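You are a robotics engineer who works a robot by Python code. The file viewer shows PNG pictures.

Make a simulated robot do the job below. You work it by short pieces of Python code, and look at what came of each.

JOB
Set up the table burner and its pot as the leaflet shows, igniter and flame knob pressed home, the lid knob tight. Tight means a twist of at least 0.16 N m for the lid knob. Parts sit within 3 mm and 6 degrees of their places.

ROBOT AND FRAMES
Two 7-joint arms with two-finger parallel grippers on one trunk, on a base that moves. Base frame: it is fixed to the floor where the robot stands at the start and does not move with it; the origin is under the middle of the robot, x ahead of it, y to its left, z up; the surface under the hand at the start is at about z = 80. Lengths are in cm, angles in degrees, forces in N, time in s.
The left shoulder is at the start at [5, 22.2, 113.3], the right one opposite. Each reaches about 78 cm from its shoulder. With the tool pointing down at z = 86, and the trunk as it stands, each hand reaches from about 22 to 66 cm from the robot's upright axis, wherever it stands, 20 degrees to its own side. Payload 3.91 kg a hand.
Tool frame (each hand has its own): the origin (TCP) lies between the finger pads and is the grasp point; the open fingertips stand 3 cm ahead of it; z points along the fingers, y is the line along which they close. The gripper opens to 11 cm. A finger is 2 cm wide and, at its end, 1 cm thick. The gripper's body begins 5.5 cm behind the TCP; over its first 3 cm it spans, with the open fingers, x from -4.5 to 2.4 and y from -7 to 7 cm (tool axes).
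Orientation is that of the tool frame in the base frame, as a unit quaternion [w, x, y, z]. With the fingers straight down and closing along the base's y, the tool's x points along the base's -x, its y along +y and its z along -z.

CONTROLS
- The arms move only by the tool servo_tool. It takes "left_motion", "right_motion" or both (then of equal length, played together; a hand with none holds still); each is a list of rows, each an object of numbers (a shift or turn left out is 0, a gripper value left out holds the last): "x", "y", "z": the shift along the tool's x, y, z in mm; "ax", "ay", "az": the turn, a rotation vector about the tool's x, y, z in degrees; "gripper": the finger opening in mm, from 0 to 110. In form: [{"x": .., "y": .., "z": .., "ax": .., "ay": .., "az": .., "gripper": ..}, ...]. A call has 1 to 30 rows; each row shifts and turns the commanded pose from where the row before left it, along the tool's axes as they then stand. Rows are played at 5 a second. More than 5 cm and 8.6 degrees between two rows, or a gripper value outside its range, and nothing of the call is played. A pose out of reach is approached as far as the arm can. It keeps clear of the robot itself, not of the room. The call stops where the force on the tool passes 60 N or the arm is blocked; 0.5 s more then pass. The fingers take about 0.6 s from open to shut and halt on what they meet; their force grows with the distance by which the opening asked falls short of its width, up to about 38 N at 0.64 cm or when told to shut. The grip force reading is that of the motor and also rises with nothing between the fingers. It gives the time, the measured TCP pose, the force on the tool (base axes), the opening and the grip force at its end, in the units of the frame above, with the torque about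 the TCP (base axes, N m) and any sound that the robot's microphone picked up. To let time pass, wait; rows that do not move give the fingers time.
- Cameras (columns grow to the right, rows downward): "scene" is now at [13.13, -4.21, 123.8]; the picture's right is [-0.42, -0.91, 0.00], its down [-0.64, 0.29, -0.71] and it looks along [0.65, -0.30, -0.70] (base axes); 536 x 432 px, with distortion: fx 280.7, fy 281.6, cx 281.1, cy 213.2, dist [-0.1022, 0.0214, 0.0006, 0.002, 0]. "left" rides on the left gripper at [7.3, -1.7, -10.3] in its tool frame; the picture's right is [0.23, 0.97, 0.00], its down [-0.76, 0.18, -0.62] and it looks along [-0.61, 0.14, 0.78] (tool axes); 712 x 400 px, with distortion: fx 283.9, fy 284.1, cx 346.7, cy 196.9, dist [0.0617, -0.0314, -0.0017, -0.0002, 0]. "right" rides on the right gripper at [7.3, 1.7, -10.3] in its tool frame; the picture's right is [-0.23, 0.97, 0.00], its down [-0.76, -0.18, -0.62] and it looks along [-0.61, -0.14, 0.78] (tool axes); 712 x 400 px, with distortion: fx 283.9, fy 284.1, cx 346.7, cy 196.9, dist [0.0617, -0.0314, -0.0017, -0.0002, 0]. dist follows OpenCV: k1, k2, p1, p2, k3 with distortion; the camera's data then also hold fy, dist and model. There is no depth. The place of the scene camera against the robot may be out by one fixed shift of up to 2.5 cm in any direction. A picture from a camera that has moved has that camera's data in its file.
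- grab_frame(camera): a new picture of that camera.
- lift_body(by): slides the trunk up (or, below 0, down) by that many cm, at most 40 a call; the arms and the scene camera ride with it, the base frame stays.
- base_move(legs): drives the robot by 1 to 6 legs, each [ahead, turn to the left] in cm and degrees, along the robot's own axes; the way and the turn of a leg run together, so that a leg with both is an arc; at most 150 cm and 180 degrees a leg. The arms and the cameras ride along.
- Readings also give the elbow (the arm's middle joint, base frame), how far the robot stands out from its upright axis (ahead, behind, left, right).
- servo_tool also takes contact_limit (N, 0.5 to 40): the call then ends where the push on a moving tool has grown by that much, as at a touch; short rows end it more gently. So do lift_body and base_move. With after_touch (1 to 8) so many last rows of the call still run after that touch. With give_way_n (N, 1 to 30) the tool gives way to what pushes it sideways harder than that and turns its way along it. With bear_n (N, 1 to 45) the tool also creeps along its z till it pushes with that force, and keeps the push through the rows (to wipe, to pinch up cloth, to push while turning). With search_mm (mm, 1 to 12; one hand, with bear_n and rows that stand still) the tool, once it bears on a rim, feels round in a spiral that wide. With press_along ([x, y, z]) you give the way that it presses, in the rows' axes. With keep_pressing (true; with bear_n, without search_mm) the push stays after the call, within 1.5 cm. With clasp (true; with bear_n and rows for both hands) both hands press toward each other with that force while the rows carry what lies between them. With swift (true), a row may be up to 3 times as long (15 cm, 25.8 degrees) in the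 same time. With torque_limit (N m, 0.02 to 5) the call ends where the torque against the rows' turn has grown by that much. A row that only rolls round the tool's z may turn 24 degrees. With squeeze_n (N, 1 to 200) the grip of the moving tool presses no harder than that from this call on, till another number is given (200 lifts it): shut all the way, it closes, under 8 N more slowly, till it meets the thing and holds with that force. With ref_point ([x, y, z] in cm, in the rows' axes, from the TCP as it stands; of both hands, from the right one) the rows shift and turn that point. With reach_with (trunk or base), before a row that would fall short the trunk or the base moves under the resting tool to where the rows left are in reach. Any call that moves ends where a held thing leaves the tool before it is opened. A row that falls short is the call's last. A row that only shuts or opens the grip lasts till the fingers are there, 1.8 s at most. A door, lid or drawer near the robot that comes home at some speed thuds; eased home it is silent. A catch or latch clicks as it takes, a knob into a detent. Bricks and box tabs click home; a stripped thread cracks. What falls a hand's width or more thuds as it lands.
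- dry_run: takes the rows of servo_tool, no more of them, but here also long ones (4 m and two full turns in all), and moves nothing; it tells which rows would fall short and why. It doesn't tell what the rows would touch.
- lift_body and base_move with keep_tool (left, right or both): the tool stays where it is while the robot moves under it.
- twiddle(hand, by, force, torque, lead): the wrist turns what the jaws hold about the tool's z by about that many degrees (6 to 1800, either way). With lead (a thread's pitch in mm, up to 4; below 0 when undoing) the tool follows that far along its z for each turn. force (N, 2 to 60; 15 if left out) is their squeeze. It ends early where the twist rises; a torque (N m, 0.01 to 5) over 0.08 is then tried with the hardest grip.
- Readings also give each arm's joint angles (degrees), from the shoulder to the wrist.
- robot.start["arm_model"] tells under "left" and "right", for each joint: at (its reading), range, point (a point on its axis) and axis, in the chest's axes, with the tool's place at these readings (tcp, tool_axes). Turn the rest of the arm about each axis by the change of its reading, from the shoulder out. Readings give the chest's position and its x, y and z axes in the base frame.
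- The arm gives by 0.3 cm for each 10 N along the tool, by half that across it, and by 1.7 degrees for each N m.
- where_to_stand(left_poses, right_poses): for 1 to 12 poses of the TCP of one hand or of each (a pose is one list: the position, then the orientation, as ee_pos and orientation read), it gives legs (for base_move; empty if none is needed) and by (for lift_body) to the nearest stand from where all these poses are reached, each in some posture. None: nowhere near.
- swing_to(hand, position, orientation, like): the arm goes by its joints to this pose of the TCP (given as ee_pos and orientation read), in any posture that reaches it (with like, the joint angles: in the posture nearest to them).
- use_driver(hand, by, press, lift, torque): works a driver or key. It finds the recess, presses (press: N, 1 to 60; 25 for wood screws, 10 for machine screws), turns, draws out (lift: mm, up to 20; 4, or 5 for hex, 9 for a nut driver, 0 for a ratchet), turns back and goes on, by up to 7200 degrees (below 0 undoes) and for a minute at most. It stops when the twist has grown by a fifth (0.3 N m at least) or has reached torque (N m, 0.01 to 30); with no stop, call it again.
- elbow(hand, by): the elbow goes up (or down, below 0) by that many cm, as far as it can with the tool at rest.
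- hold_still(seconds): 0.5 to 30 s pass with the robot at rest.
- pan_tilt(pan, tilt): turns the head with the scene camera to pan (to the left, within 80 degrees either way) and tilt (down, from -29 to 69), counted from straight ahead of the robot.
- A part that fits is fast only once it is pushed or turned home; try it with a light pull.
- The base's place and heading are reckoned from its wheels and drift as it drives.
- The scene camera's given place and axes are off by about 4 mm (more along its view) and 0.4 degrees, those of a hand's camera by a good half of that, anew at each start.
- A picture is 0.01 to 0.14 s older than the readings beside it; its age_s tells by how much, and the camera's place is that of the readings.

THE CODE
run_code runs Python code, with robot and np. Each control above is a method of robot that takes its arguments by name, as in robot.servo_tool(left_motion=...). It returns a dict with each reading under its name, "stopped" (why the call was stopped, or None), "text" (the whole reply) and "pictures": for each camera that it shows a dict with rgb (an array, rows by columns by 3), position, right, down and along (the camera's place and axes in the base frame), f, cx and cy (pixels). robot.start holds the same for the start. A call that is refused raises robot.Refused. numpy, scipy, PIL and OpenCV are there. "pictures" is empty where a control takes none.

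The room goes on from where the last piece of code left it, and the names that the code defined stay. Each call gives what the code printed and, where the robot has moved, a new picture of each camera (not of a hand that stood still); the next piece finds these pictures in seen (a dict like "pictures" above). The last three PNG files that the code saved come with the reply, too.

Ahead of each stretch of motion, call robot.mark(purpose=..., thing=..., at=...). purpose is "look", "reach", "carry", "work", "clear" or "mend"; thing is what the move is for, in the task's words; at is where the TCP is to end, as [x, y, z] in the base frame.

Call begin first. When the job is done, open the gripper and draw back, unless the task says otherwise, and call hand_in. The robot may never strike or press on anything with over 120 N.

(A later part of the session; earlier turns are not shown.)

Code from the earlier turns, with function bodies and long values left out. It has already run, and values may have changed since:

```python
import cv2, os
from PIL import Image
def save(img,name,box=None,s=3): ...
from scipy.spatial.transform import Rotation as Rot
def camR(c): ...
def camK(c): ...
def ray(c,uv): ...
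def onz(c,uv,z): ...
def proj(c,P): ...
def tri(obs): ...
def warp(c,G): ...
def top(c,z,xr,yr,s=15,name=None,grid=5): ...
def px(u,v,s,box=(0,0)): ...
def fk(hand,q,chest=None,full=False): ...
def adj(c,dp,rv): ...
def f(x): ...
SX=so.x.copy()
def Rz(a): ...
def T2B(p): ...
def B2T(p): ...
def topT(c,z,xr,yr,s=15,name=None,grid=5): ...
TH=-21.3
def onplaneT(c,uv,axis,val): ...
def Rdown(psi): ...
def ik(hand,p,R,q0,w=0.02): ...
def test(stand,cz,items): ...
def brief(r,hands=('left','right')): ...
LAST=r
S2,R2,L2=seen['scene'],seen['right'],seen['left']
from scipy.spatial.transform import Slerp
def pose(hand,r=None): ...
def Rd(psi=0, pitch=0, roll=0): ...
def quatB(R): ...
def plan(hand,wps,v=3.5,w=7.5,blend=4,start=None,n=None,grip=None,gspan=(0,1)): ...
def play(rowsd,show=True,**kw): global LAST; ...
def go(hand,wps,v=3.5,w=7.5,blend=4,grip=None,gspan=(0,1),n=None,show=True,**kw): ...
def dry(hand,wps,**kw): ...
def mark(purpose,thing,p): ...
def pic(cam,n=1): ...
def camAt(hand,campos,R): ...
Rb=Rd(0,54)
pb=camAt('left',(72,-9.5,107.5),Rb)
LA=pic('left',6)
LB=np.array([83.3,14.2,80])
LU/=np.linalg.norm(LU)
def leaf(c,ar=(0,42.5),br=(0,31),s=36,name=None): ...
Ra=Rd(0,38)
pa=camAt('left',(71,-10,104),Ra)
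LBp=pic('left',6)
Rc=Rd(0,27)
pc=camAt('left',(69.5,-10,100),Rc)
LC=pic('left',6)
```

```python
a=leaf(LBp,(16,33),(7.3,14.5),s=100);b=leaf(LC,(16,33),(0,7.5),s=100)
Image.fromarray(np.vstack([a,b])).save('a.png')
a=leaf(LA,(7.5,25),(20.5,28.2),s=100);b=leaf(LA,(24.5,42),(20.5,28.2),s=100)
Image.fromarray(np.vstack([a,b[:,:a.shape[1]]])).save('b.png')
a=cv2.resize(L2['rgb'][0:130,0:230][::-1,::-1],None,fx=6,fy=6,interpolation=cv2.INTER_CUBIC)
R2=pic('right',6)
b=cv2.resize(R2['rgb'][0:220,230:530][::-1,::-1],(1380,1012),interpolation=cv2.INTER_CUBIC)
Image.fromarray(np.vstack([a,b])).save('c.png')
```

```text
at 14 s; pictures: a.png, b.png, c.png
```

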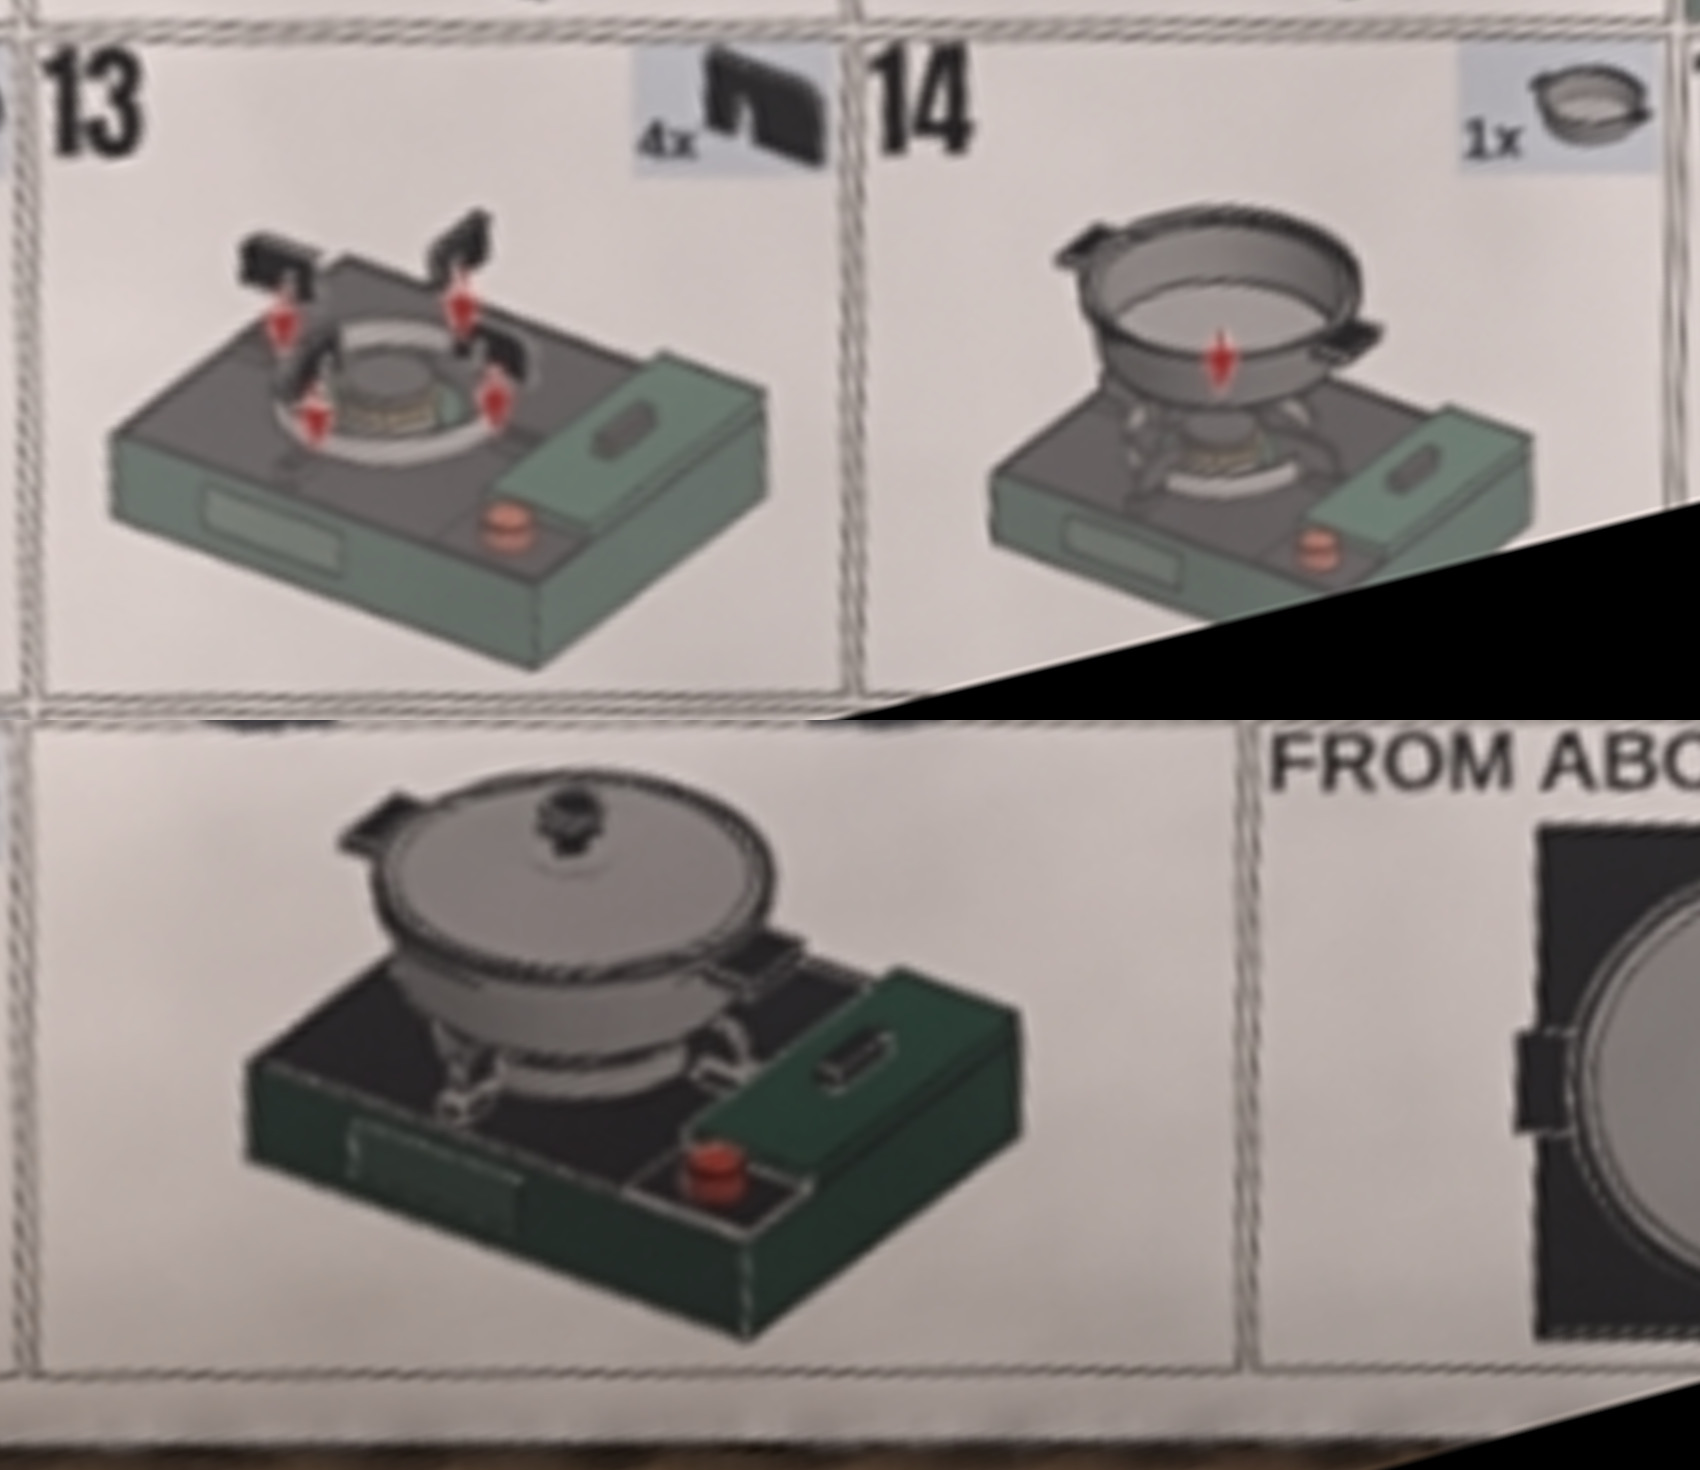

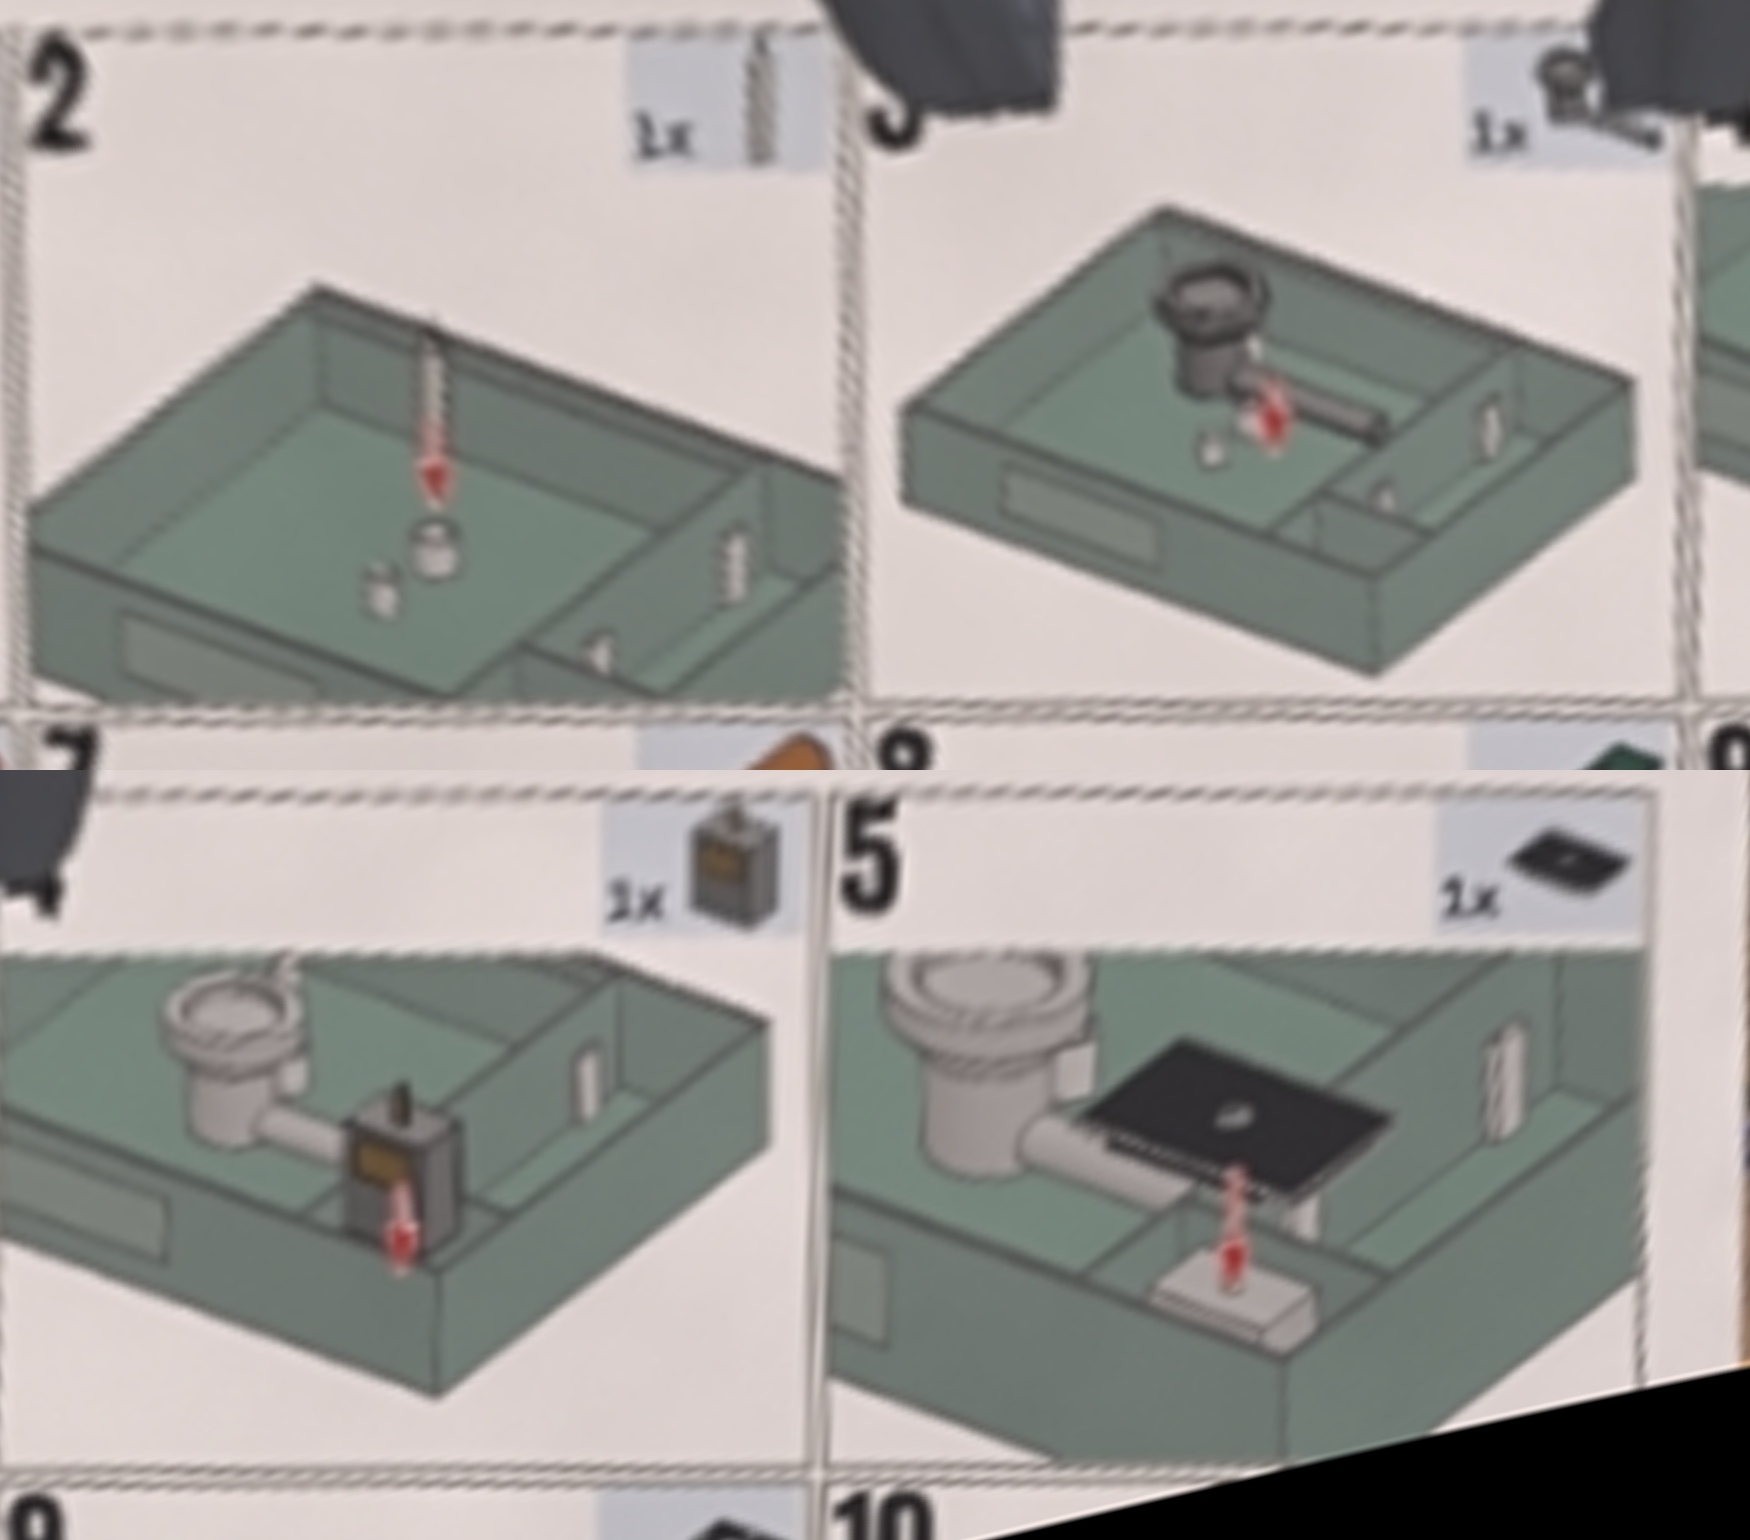

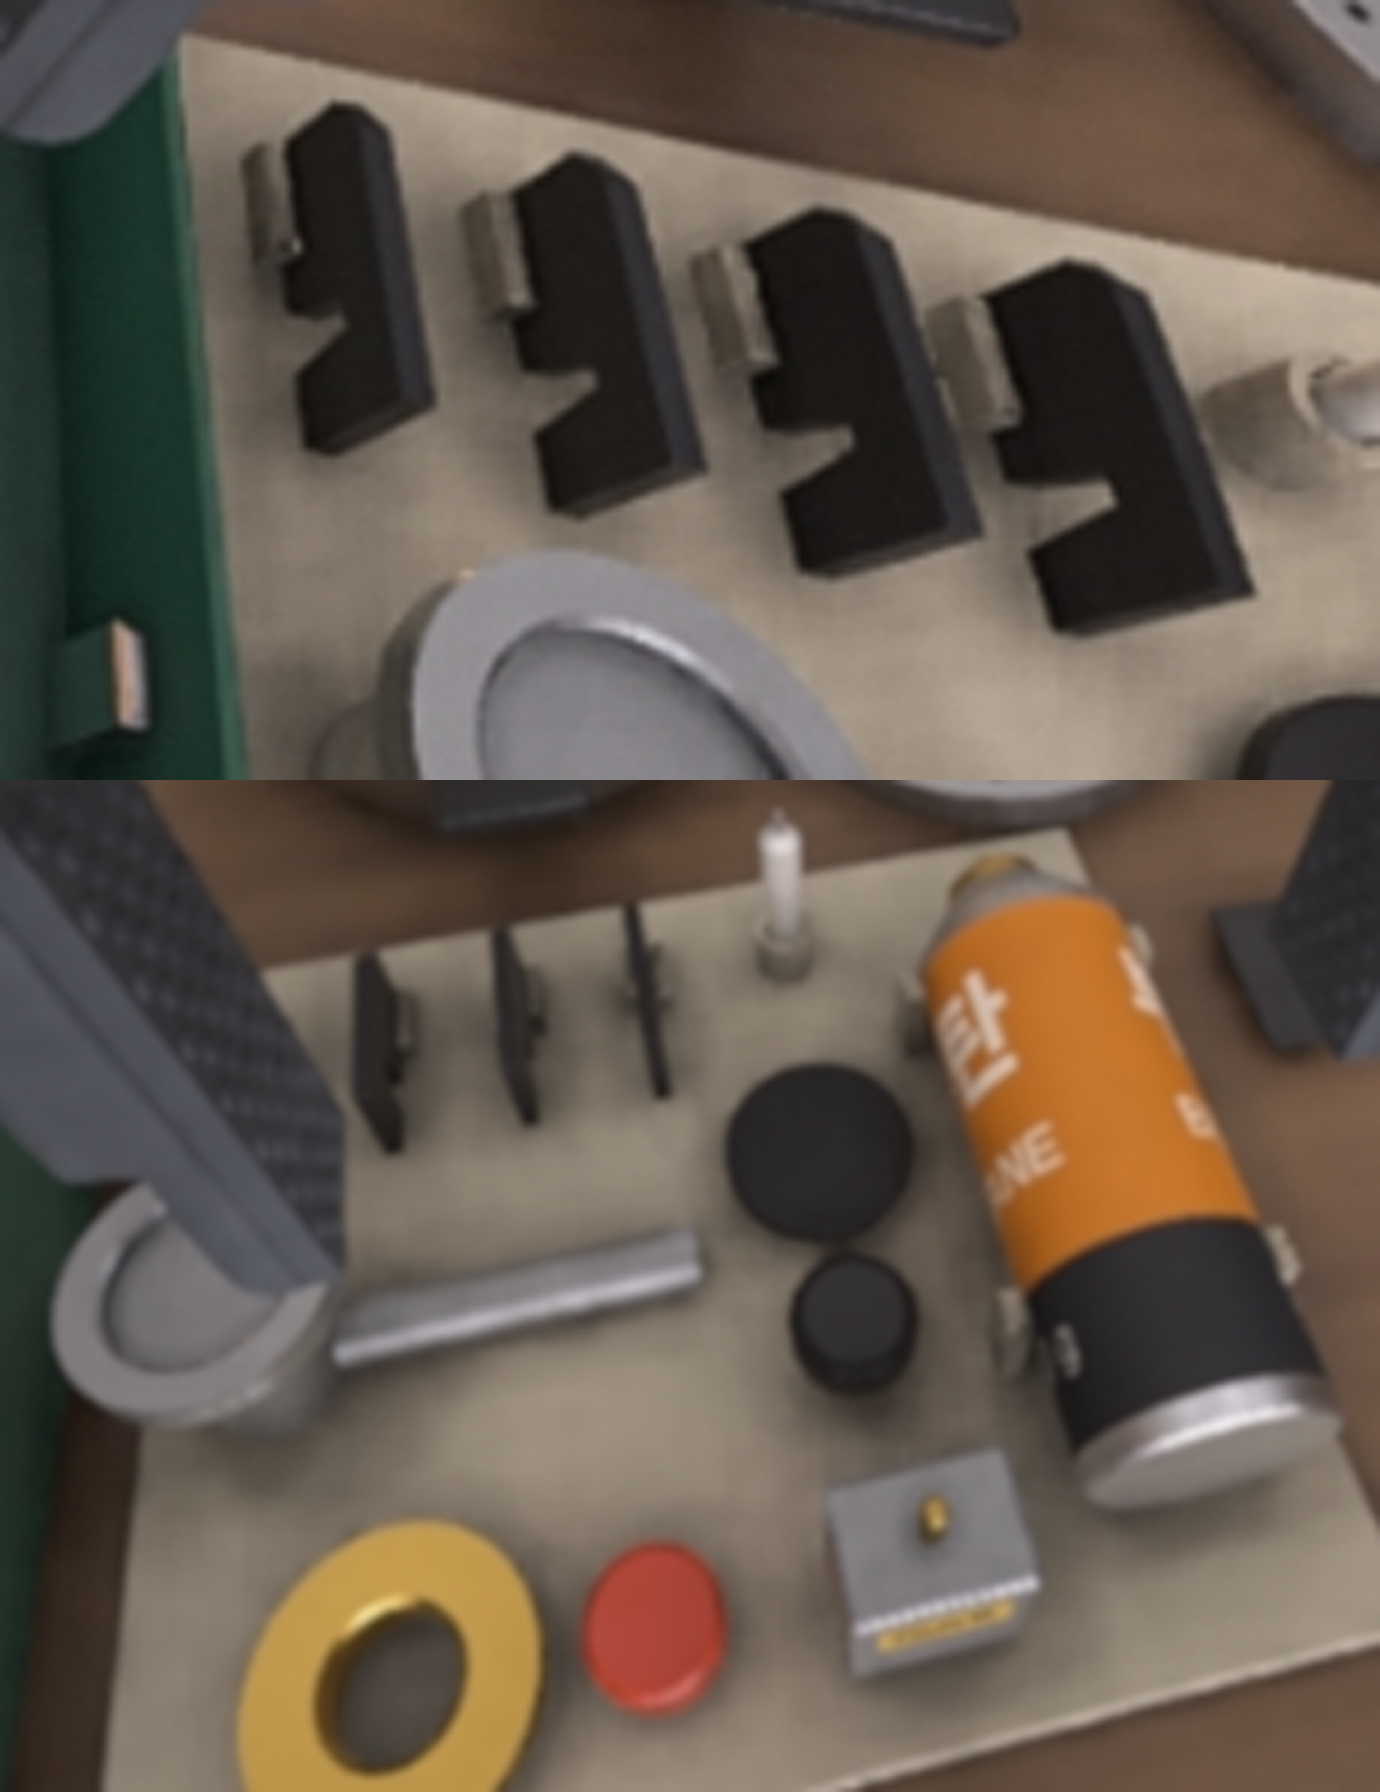

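```python
pl=np.array([55,15,97.])
mark('clear','leaflet',pl)
go('left',[((70,-4,98),Rd(0,15)),(pl,Rd(0))],blend=8,grip=40)
L3=pic('left',6);S3=pic('scene',8)
L2=dict(L2);L2['cam']='left';L2['pose']=None
CAL={'left':np.zeros(6),'right':np.zeros(6),'scene':np.zeros(6)}
def cal(c,x=None):
    # returns the camera in the table frame with the fitted mount correction
    x=CAL[c['cam']] if x is None else x
    d=dict(c);R=camR(c)@Rz(TH);p=B2T(c['position'])
    u_,s_,vt=np.linalg.svd(R);R=u_@vt
    if c['cam']=='scene': p=p+SX[:3]@Rz(TH)+x[:3];R=Rot.from_rotvec(SX[3:]+x[3:]).as_matrix()@R
    else: p=p+R.T@x[:3];R=Rot.from_rotvec(x[3:]).as_matrix()@R
    d['position']=p;d['right'],d['down'],d['along']=R;return d
def circ(c,r,n=60,a=(0,360),R=None):
    t=np.radians(np.linspace(a[0],a[1],n));q=np.stack([np.cos(t)*r,np.sin(t)*r,t*0],1)
    return np.array(c,float)+(q if R is None else q@R.T)
def zoom(c,ctr,half=40,s=8,curves=(),gain=1.0,gamma=1.0,ticks=True):
    if len(ctr)==3: ctr=proj(cal(c),ctr)
    hx,hy=(half,half) if np.isscalar(half) else half
    x0,y0=int(round(ctr[0]))-hx,int(round(ctr[1]))-hy
    M=np.array([[s,0,-x0*s],[0,s,-y0*s]],float)
    im=cv2.warpAffine(np.ascontiguousarray(c['rgb']),M,(int(2*hx*s),int(2*hy*s)),flags=cv2.INTER_CUBIC)
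    if gain!=1 or gamma!=1: im=np.clip(((im/255.)*gain)**gamma*255,0,255).astype(np.uint8)
    cols=[(255,0,0),(0,255,255),(255,255,0),(255,0,255),(0,255,0)]
    for i,cu in enumerate(curves):
        cu=np.atleast_2d(cu);uv=(proj(cal(c),cu)-[x0,y0])*s;uv=uv[np.isfinite(uv).all(1)]
        if len(uv)==1: cv2.drawMarker(im,tuple(int(round(t)) for t in uv[0]),cols[i%5],0,9,1)
        elif len(uv): cv2.polylines(im,[np.round(uv*16).astype(np.int32)],False,cols[i%5],1,cv2.LINE_AA,4)
    if ticks:
        st=10 if s>=5 else 20 if s>=2.5 else 50
        for x in range((x0//st+1)*st,x0+2*hx,st): q=int((x-x0)*s);cv2.line(im,(q,0),(q,6),(255,255,0),1);cv2.putText(im,str(x),(q-12,18),0,0.38,(255,255,0),1)
        for y in range((y0//st+1)*st,y0+2*hy,st): q=int((y-y0)*s);cv2.line(im,(0,q),(6,q),(255,255,0),1);cv2.putText(im,str(y),(8,q+4),0,0.38,(255,255,0),1)
    return im
def sheet(ims,name,cols=None):
    cols=cols or len(ims);h=max(i.shape[0] for i in ims);w=max(i.shape[1] for i in ims);rows=-(-len(ims)//cols)
    out=np.zeros((rows*h,cols*w,3),np.uint8)
    for k,i in enumerate(ims): out[k//cols*h:k//cols*h+i.shape[0],k%cols*w:k%cols*w+i.shape[1]]=i
    Image.fromarray(out).save(name)
def TRI(obs): return tri([(cal(c),uv) for c,uv in obs])
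def ON(c,uv,z): return onz(cal(c),uv,z)
def TOP(c,z,xr,yr,s=40,grid=1,curves=(),gain=1,gamma=1):
    xs=xr[1]-np.arange(int((xr[1]-xr[0])*s))/s;ys=yr[1]-np.arange(int((yr[1]-yr[0])*s))/s
    X,Y=np.meshgrid(xs,ys,indexing='ij');im=warp(cal(c),np.stack([X,Y,X*0+z],-1)).copy()
    if gain!=1 or gamma!=1: im=np.clip(((im/255.)*gain)**gamma*255,0,255).astype(np.uint8)
    for x in np.arange(np.ceil(xr[0]/grid)*grid,xr[1],grid):
        r=int(round((xr[1]-x)*s)); cv2.putText(im,'%g'%x,(2,r+4),0,0.38,(255,255,0),1)
        for y in np.arange(np.ceil(yr[0]/grid)*grid,yr[1],grid): cv2.circle(im,(int(round((yr[1]-y)*s)),r),1,(255,255,0),-1)
    for y in np.arange(np.ceil(yr[0]/grid)*grid,yr[1],grid): cv2.putText(im,'%g'%y,(int(round((yr[1]-y)*s))-10,12),0,0.38,(255,255,0),1)
    cols=[(255,0,0),(0,255,255),(255,0,255),(0,255,0)]
    for i,cu in enumerate(curves):
        cu=np.atleast_2d(cu);uv=np.stack([(yr[1]-cu[:,1])*s,(xr[1]-cu[:,0])*s],1);cv2.polylines(im,[np.round(uv*16).astype(np.int32)],False,cols[i%4],1,cv2.LINE_AA,4)
    return im
g=(62.3,-48,84)
sheet([zoom(R2,g,30,9),zoom(S3,g,30,9),zoom(L2,(30,60),30,9),zoom(R2,(690,80),30,9),zoom(L2,(395,97),30,9),zoom(L3,(58,-5,82.5),30,9)],'a.png',3)
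```

```text
t=17.3 stopped=None
 left T=[55.16 15.17 96.95] psi=-0.3 z=[0.0, 0.0, -1.0] F=[-0.29  0.75  1.2 ] M=[-0.02 -0.01 -0.01] gap=3.97 gf=0.0 q=[85, 56, -79, 108, 89, -97, 51]
  | left joints allow a turn about the tool's z of: [220.0, -120.0]
at 17 s; pictures: scene, left, a.png
```

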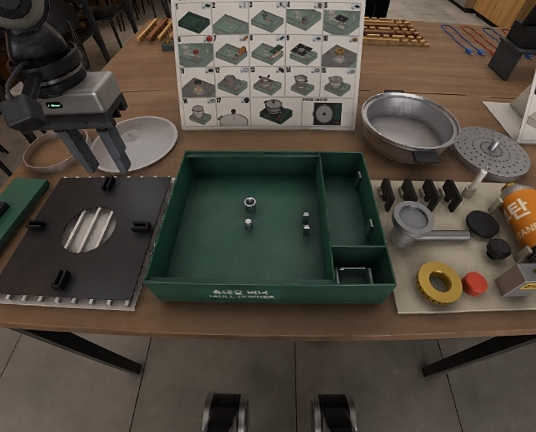

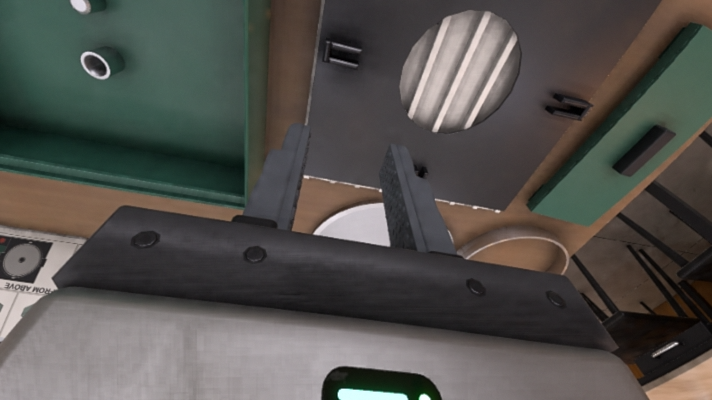

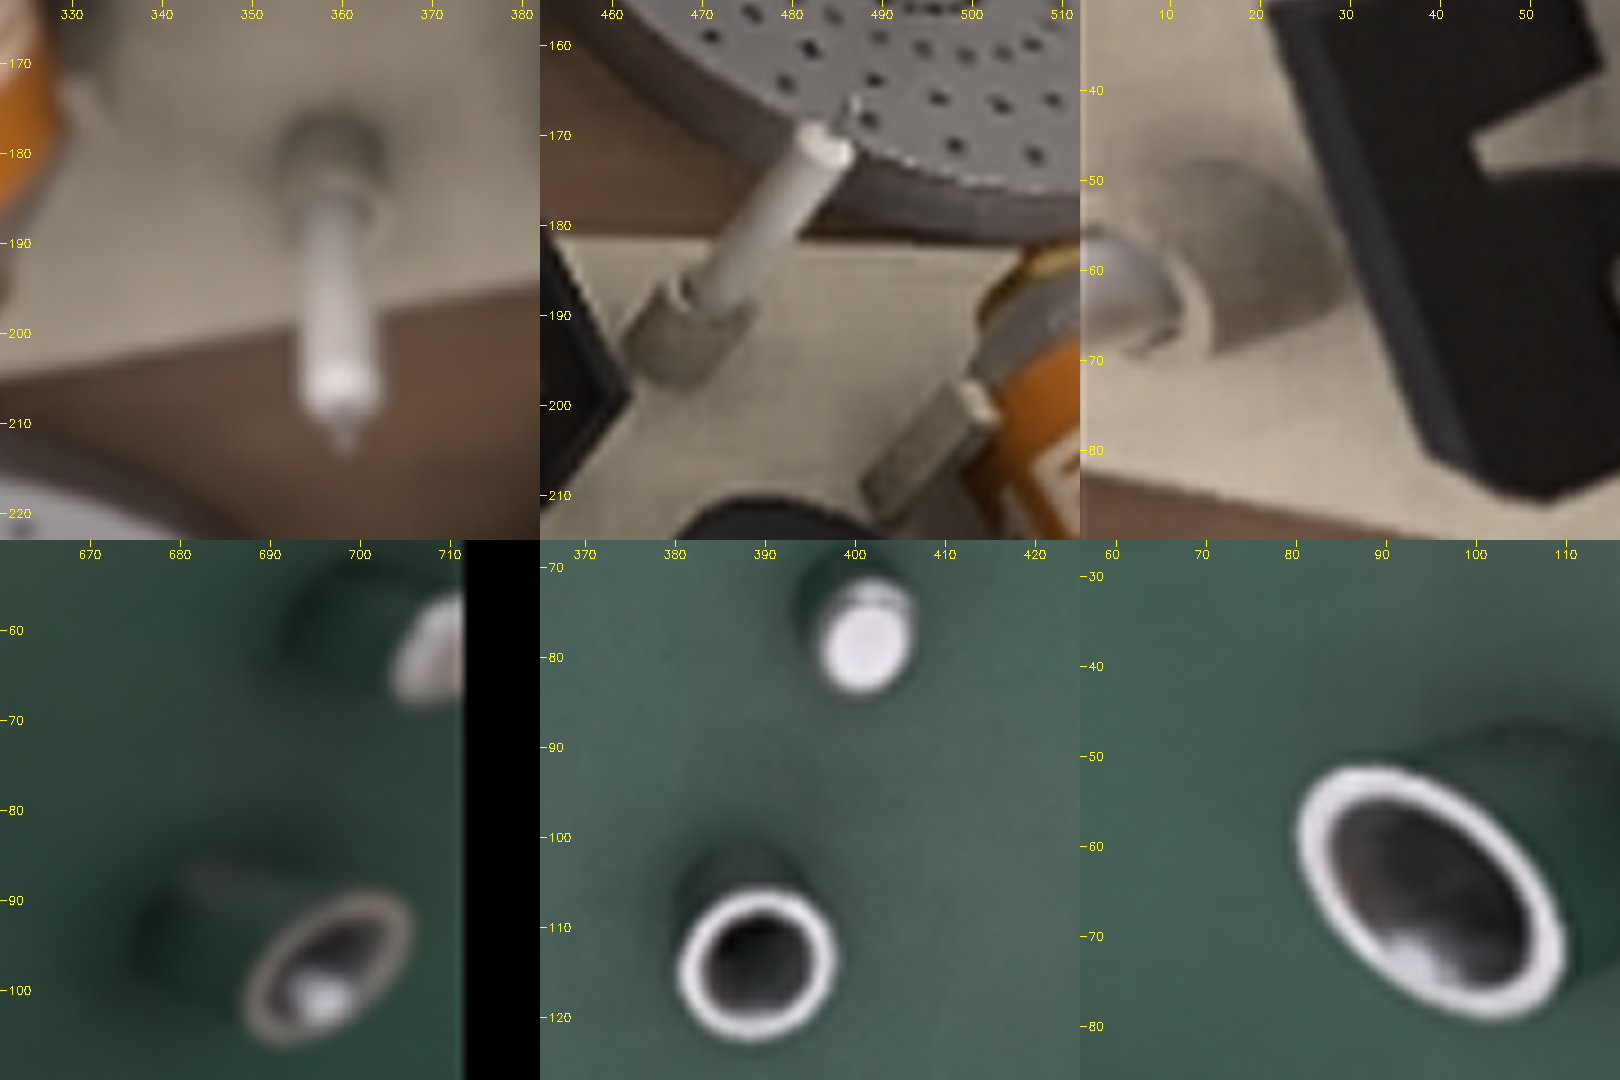

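```python
S2=dict(S2);S2['cam']='scene'
sock=TRI([(R2,(696.5,97.7)),(L2,(389.1,114.3)),(L3,(95.0,65.3))]);print('socket',sock)
print(TRI([(L2,(389.1,114.3)),(L3,(95.0,65.3))]), proj(cal(S3),sock[0]))
print('ign top',TRI([(R2,(359.9,206.3)),(S3,(483.9,171.0))]))
print('ign tip',TRI([(R2,(360.3,212.3)),(S3,(487.3,166))]))
print('holder top',TRI([(R2,(359.3,187.3)),(S3,(471.2,187.8)),(L2,(5,62.5))]))
cp=B2T(LAST['chest position']);print('chest',cp)
def ikT(hand,p,R,q0=(80,55,-85,100,85,-85,30)):
    Rc=Rz(TH).T@np.array(LAST['chest axes']).T
    if abs(np.degrees(np.arctan2(Rc[1,0],Rc[0,0]))+TH-LAST['robot x, y, heading'][2])>3: Rc=Rz(TH).T@np.array(LAST['chest axes'])
    cp=B2T(LAST['chest position'])
    q,e=ik(hand,Rc.T@(np.array(p)-cp),Rc.T@R,np.array(q0,float));return q,e,Rc@fk(hand,q,full=True)[2][3]+cp
for n,p,psi in [('hover',(55,-48,99),0),('ign',(62,-48,87),0),('sock',(58,-5,87),0),('sockhi',(58,-5,99),0),('valve',(43,-48,87),0),('valve2',(44,-21,88),0),('valve2hi',(44,-21,98),0),('plate',(57.5,-67.5,83),0),('can',(52,-56,86),0),('can180',(57,-21,88),180)]:
    q,e,el=ikT('right',p,Rd(psi));print(n,np.round(q),'%.2f'%e,el)
print(LAST['chest axes'],LAST['robot x, y, heading'])
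```

```text
socket (array([58.37, -4.19, 82.8 ]), [[0.8, 0.4], [-0.8, 0.0], [0.9, -0.8]])
(array([58.33, -4.14, 82.98]), [[-0.1, 0.4], [-0.1, -0.6]]) [249.96 201.19]
ign top (array([ 62.98, -47.06,  86.78]), [[0.2, 0.6], [0.1, 0.5]])
ign tip (array([ 63.06, -47.06,  87.97]), [[0.2, 0.6], [0.1, 0.5]])
holder top (array([ 63.01, -47.02,  82.29]), [[0.0, 1.0], [0.1, 0.1], [0.6, -1.1]])
chest [ 13.08  -9.85 113.63]
hover [ 88.  73. -80. 101.  91. -99.  29.] 0.00 [ 29.05 -59.85 113.66]
ign [ 77.  60. -86.  81.  85. -82.  22.] 0.00 [ 34.77 -56.63 110.12]
sock [ 78.   4. -89.  76.  79. -88.  72.] 0.00 [ 47.48 -31.83 107.6 ]
sockhi [ 92.   4. -84.  77.  90. -96.  74.] 0.00 [ 48.07 -31.91 114.8 ]
valve [ 74.  93. -91. 125.  81. -76.  34.] 0.00 [ 18.82 -61.86 113.5 ]
valve2 [ 74.  41. -88. 129.  75. -91.  88.] 0.00 [ 41.33 -49.73 106.96]
valve2hi [ 91.  41. -84. 130.  95. -95.  91.] 0.00 [ 42.3  -49.69 114.41]
plate [ 70.  67. -85.  53.  92. -75. -14.] 0.00 [ 31.02 -58.66 109.33]
can [ 74.  82. -89.  96.  86. -76.  15.] 0.00 [ 24.49 -61.16 112.01]
can180 [  83.   34.  -94.  100.   83.  -84. -113.] 0.00 [ 44.1 -46.6 110.4]
[[0.9346, -0.3557, 0.0], [0.3557, 0.9346, 0.0], [0.0, 0.0, 1.0]] [8.58, -14.37, -20.9]
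at 17 s; pictures: none, as the robot has not moved
```

```python
def simswing(hand,q0,q1,n=11):
    Rc=Rz(TH).T@np.array(LAST['chest axes']).T;cp=B2T(LAST['chest position'])
    for t in np.linspace(0,1,n):
        q=np.array(q0)*(1-t)+np.array(q1)*t;p,R,pp,aa=fk(hand,q,full=True)
        print('%.1f'%t,'tcp',Rc@p+cp,'z',Rc@R[:,2],'wrist',Rc@pp[5]+cp,'elbow',Rc@pp[3]+cp)
q0=LAST['right_joint angles'];print(q0)
q1,e,el=ikT('right',(58,-47,102),Rd(0),(90,70,-80,100,90,-100,30));print(q1,e)
simswing('right',q0,q1)
q2,e,el=ikT('right',(58,-47,102),Rd(0),(90,70,-80,100,-90,100,-150));print(q2,e)
simswing('right',q0,q2)
```

```text
[-8.7, 100.9, 31.1, 122.8, -68.5, 102.2, -141.0]
[  92.15   66.18  -79.02   93.33   91.65 -102.88   27.87] 0.0001478994419152222
0.0 tcp [ 44.01 -44.73 107.74] z [ 0. -0. -1.] wrist [ 44.01 -44.72 126.74] elbow [ 21.2  -61.04 119.94]
0.1 tcp [ 46.7  -38.34 109.58] z [ 0.12  0.49 -0.86] wrist [ 44.37 -47.6  126.  ] elbow [ 20.27 -61.44 118.21]
0.2 tcp [ 50.46 -34.54 115.31] z [ 0.29  0.81 -0.5 ] wrist [ 44.92 -49.98 124.9 ] elbow [ 19.97 -61.69 116.35]
0.3 tcp [ 55.13 -35.22 122.2 ] z [ 0.49  0.87 -0.07] wrist [ 45.8  -51.72 123.56] elbow [ 20.3  -61.78 114.54]
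0.4 tcp [ 60.31 -39.95 126.84] z [0.7  0.67 0.25] wrist [ 47.05 -52.73 122.17] elbow [ 21.21 -61.71 112.95]
0.5 tcp [ 65.37 -46.29 126.95] z [0.88 0.35 0.32] wrist [ 48.65 -53.01 120.93] elbow [ 22.63 -61.48 111.75]
0.6 tcp [ 69.32 -51.29 122.42] z [0.99 0.07 0.13] wrist [ 50.52 -52.59 119.99] elbow [ 24.44 -61.11 111.05]
0.7 tcp [ 70.96 -53.14 115.1 ] z [ 0.97 -0.08 -0.23] wrist [ 52.54 -51.6  119.49] elbow [ 26.47 -60.59 110.95]
0.8 tcp [ 69.39 -51.95 107.76] z [ 0.78 -0.09 -0.62] wrist [ 54.54 -50.2  119.48] elbow [ 28.57 -59.95 111.5 ]
0.9 tcp [ 64.67 -49.28 102.9 ] z [ 0.44 -0.04 -0.9 ] wrist [ 56.4  -48.59 119.99] elbow [ 30.56 -59.2  112.71]
1.0 tcp [ 58. -47. 102.] z [ 0. -0. -1.] wrist [ 58.   -46.99 121.  ] elbow [ 32.27 -58.36 114.53]
[  92.14   66.19  -79.02   93.35  -88.35  102.86 -152.12] 0.00014742531640925076
0.0 tcp [ 44.01 -44.73 107.74] z [ 0. -0. -1.] wrist [ 44.01 -44.72 126.74] elbow [ 21.2  -61.04 119.94]
0.1 tcp [ 44.64 -46.67 107.03] z [ 0.01  0.05 -1.  ] wrist [ 44.37 -47.6  126.  ] elbow [ 20.27 -61.44 118.21]
0.2 tcp [ 45.39 -48.11 106.  ] z [ 0.02  0.1  -0.99] wrist [ 44.92 -49.98 124.9 ] elbow [ 19.97 -61.69 116.35]
0.3 tcp [ 46.37 -48.97 104.77] z [ 0.03  0.14 -0.99] wrist [ 45.8  -51.71 123.57] elbow [ 20.3  -61.78 114.54]
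0.4 tcp [ 47.61 -49.29 103.5 ] z [ 0.03  0.18 -0.98] wrist [ 47.05 -52.73 122.18] elbow [ 21.21 -61.71 112.96]
0.5 tcp [ 49.1  -49.12 102.34] z [ 0.02  0.2  -0.98] wrist [ 48.65 -53.01 120.93] elbow [ 22.63 -61.48 111.75]
0.6 tcp [ 50.78 -48.61 101.42] z [ 0.01  0.21 -0.98] wrist [ 50.52 -52.59 120.  ] elbow [ 24.43 -61.11 111.05]
0.7 tcp [ 52.59 -47.94 100.85] z [ 0.    0.19 -0.98] wrist [ 52.53 -51.61 119.49] elbow [ 26.47 -60.59 110.95]
0.8 tcp [ 54.44 -47.3  100.71] z [-0.01  0.15 -0.99] wrist [ 54.54 -50.21 119.49] elbow [ 28.57 -59.95 111.5 ]
0.9 tcp [ 56.26 -46.92 101.07] z [-0.01  0.09 -1.  ] wrist [ 56.39 -48.6  120.  ] elbow [ 30.56 -59.2  112.71]
1.0 tcp [ 58. -47. 102.] z [ 0. -0. -1.] wrist [ 58. -47. 121.] elbow [ 32.27 -58.36 114.53]
at 17 s; pictures: none, as the robot has not moved
```

```python
ph=np.array([62,-47,98.]);q2,e,el=ikT('right',ph,Rd(0),(88,62,-82,90,-90,98,-155));print(q2,e)
mark('reach','igniter',(63,-47,87.2))
r=robot.swing_to(hand='right',position=T2B(ph).tolist(),orientation=quatB(Rd(0)),like=q2.tolist());LAST=r;brief(r,('right',))
R4=pic('right',6)
sheet([zoom(R4,(63,-47,85),40,9,[(63,-47.05,86.8),circ((63,-47.03,82.3),0.9)])],'a.png')
```

```text
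[  88.73   60.07  -81.8    83.52  -91.44   96.97 -156.22] 0.00011757678785747281
t=20.9 stopped=None
 right T=[ 62.01 -47.09  97.99] psi=0.2 z=[0.004, 0.003, -1.0] F=[-0.76  0.56  0.  ] M=[ 0.   -0.03 -0.02] gap=10.99 gf=0.0 q=[88, 60, -80, 83, -92, 98, -157]
at 21 s; pictures: scene, right, a.png
```

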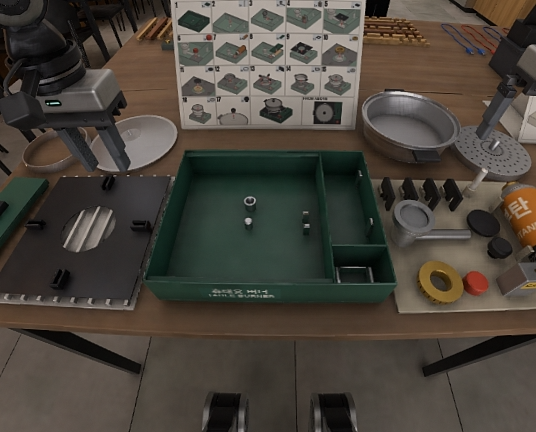

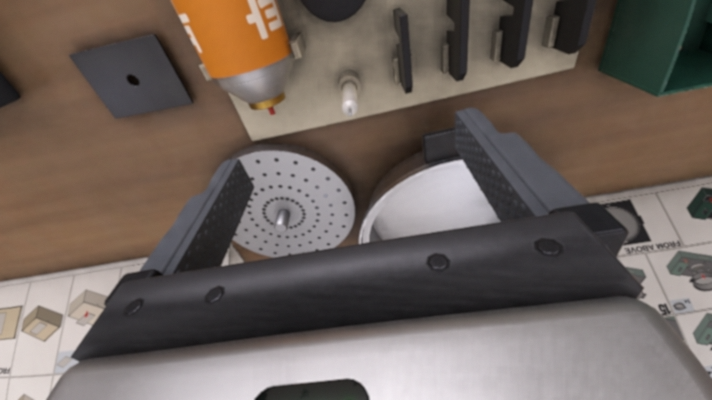

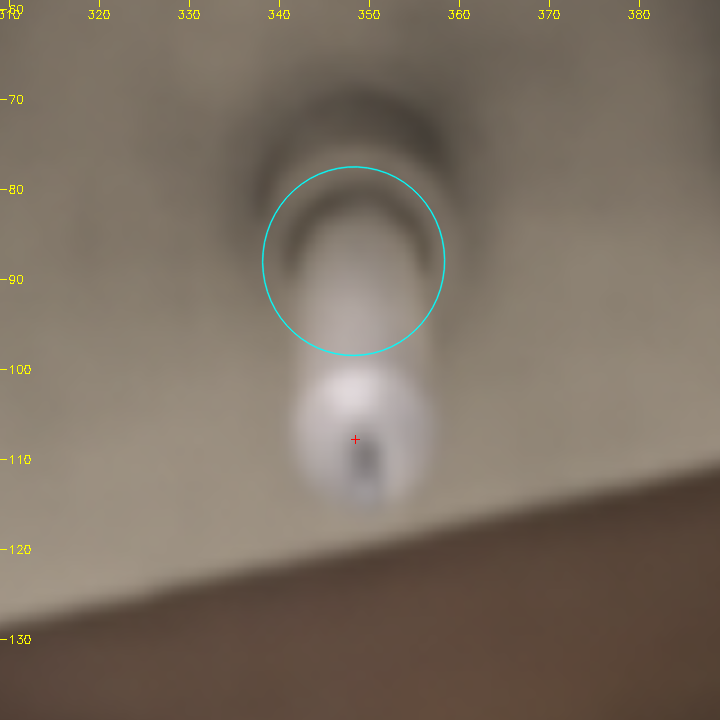

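```python
def toolpose(c):
    # tool pose (table frame) from the camera's given place, which has finer digits than the reading
    return c['pose']
def fingers(c,gap,w=1.0):
    p,R=c['pose'];out=[]
    for sg in (1,-1):
        y=sg*gap/2
        q=np.array([[w,y,-3],[w,y,3],[-w,y,3],[-w,y,-3]]);out.append(p+q@R.T)
        q=np.array([[w,y,3],[w,y+sg,3],[w,y+sg,0]]);out.append(p+q@R.T)
    return out
sheet([zoom(R4,(225,185),45,8,fingers(R4,10.99),gamma=.7),zoom(R4,(478,135),45,8,fingers(R4,10.99),gamma=.7),zoom(LA,(300,150),45,8,fingers(LA,2.97),gamma=.7),zoom(LA,(395,165),45,8,fingers(LA,2.97),gamma=.7)],'a.png',2)
for c in (R2,R4,LA,L3):
    p,R=c['pose'];d=cal(c);print(R.T@(d['position']-p),np.round(camR(d)@R,4).tolist())
```

```text
[  7.35   1.65 -10.2 ] [[-0.2281, 0.9736, 0.001], [-0.7634, -0.1782, -0.6209], [-0.6043, -0.1424, 0.7839]]
[  7.19   1.76 -10.3 ] [[-0.2277, 0.9737, -0.0004], [-0.7623, -0.1785, -0.6221], [-0.6058, -0.1413, 0.7829]]
[  7.28  -1.7  -10.26] [[0.2266, 0.974, -0.0034], [-0.7601, 0.1747, -0.6258], [-0.609, 0.1444, 0.7799]]
[  7.28  -1.6  -10.27] [[0.2276, 0.9738, 0.0005], [-0.7607, 0.1781, -0.6242], [-0.6079, 0.1417, 0.7813]]
at 21 s; pictures: a.png
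```

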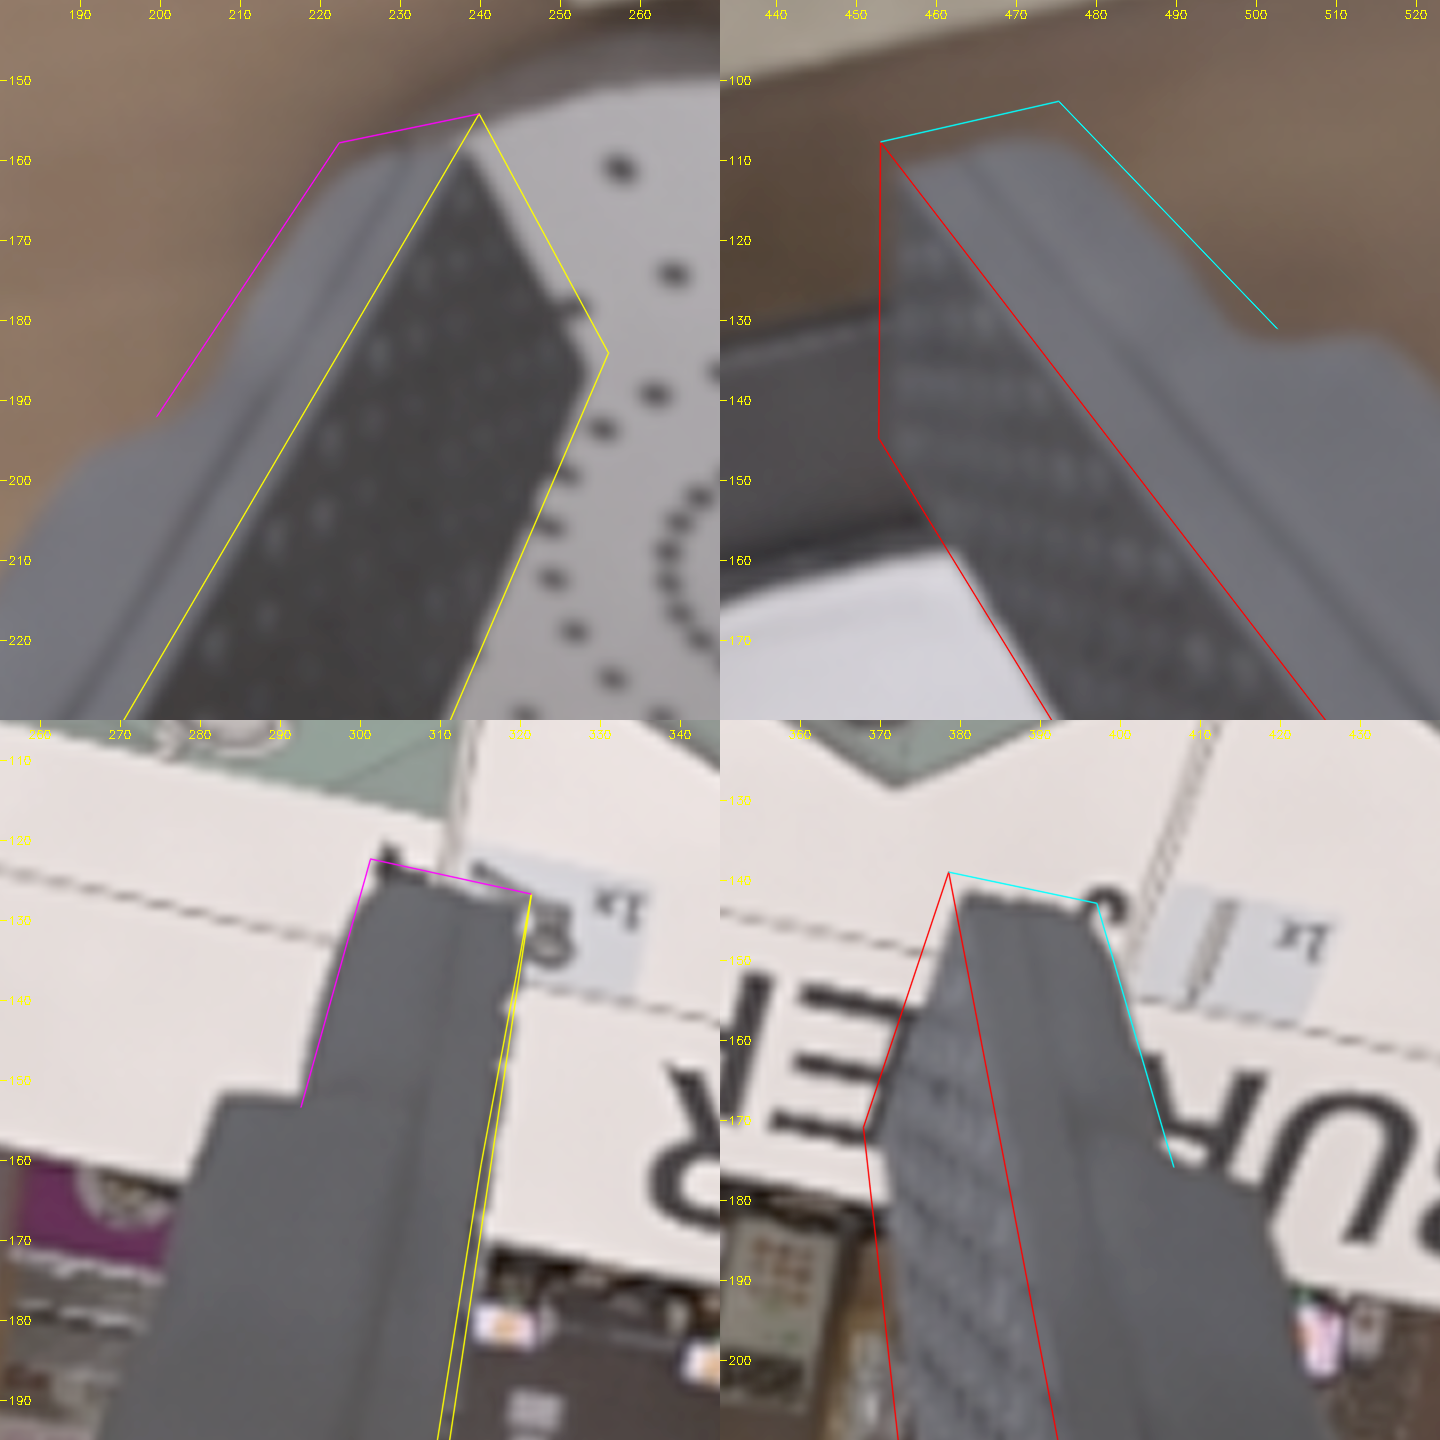

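```python
CAMT={'right':(np.array([7.29,1.70,-10.27]),np.array([[-0.2276,0.9738,0],[-0.7610,-0.1779,-0.6239],[-0.6075,-0.1420,0.7815]])),
      'left':(np.array([7.29,-1.70,-10.27]),np.array([[0.2276,0.9738,0],[-0.7610,0.1779,-0.6239],[-0.6075,0.1420,0.7815]]))}
def campose(c):
    t,A=CAMT[c['cam']];R=(camR(c)@Rz(TH)).T@A;u_,s_,vt=np.linalg.svd(R);R=u_@vt
    return B2T(c['position'])-R@t,R
def show(p,R,n=''): print(n,np.round(p,3).tolist(),'psi %.2f'%np.degrees(np.arctan2(-R[1,0],-R[0,0])),'z',np.round(R[:,2],4).tolist())
for c in (R2,R4,LA,LBp,LC,L3): show(*c['pose'],'read');show(*campose(c),'cam ')
t=TRI([(R2,(359.9,206.3)),(S3,(483.9,171.0)),(R4,(349.3,107.3))]);print(t)
print(TRI([(R2,(359.3,187.3)),(S3,(471.2,187.8)),(L2,(5,62.5)),(R4,(349,86))]))
print(ON(R4,(349.3,107.3),86.8),ON(R4,(349,86),82.3))
pg=np.array([62.93,-47.0,87.0])
go('right',[((62.9,-47,93),Rd(0)),(pg,Rd(0))],v=3,grip=30)
R5=pic('right',4);show(*campose(R5),'cam ')
```

```text
read [44.046, -44.672, 107.66] psi 0.45 z [0.002, 0.0004, -1.0]
cam  [43.947, -44.728, 107.565] psi 0.43 z [-0.002, 0.0002, -1.0]
read [62.012, -47.091, 97.99] psi 0.21 z [0.0036, 0.0027, -1.0]
cam  [62.087, -47.019, 98.004] psi 0.20 z [0.0014, 0.0036, -1.0]
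read [84.855, -7.842, 107.59] psi -0.02 z [0.8079, -0.0052, -0.5893]
cam  [84.869, -7.808, 107.619] psi -0.12 z [0.8089, -0.0013, -0.5879]
read [82.963, -8.247, 100.23] psi 0.07 z [0.6166, 0.0073, -0.7873]
cam  [82.968, -8.352, 100.213] psi 0.07 z [0.615, 0.0062, -0.7885]
read [80.662, -8.457, 94.09] psi 0.03 z [0.452, -0.0042, -0.892]
cam  [80.741, -8.331, 94.034] psi -0.02 z [0.4509, -0.0047, -0.8925]
read [55.156, 15.172, 96.95] psi -0.26 z [0.0, 0.0, -1.0]
cam  [55.17, 15.269, 96.953] psi -0.27 z [0.0005, -0.0004, -1.0]
(array([ 62.96, -47.02,  86.81]), [[0.5, 0.6], [0.0, 0.5], [-0.5, -0.1]])
(array([ 62.91, -46.95,  82.37]), [[0.4, 0.8], [0.2, 0.2], [0.2, -1.6], [-0.1, 1.2]])
[ 62.98 -46.98  86.8 ] [ 62.83 -46.92  82.3 ]
t=22.5 stopped=None
 right T=[ 62.71 -47.01  87.12] psi=-0.1 z=[-0.003, -0.005, -1.0] F=[-0.52 -0.31 -0.7 ] M=[-0.04  0.02 -0.01] gap=3.01 gf=0.1 q=[76, 58, -83, 80, -97, 84, -158]
  | right joints allow a turn about the tool's z of: [330.0, -10.0]
cam  [62.719, -46.995, 87.049] psi -0.12 z [-0.0038, -0.0038, -1.0]
at 23 s; pictures: scene, right
```

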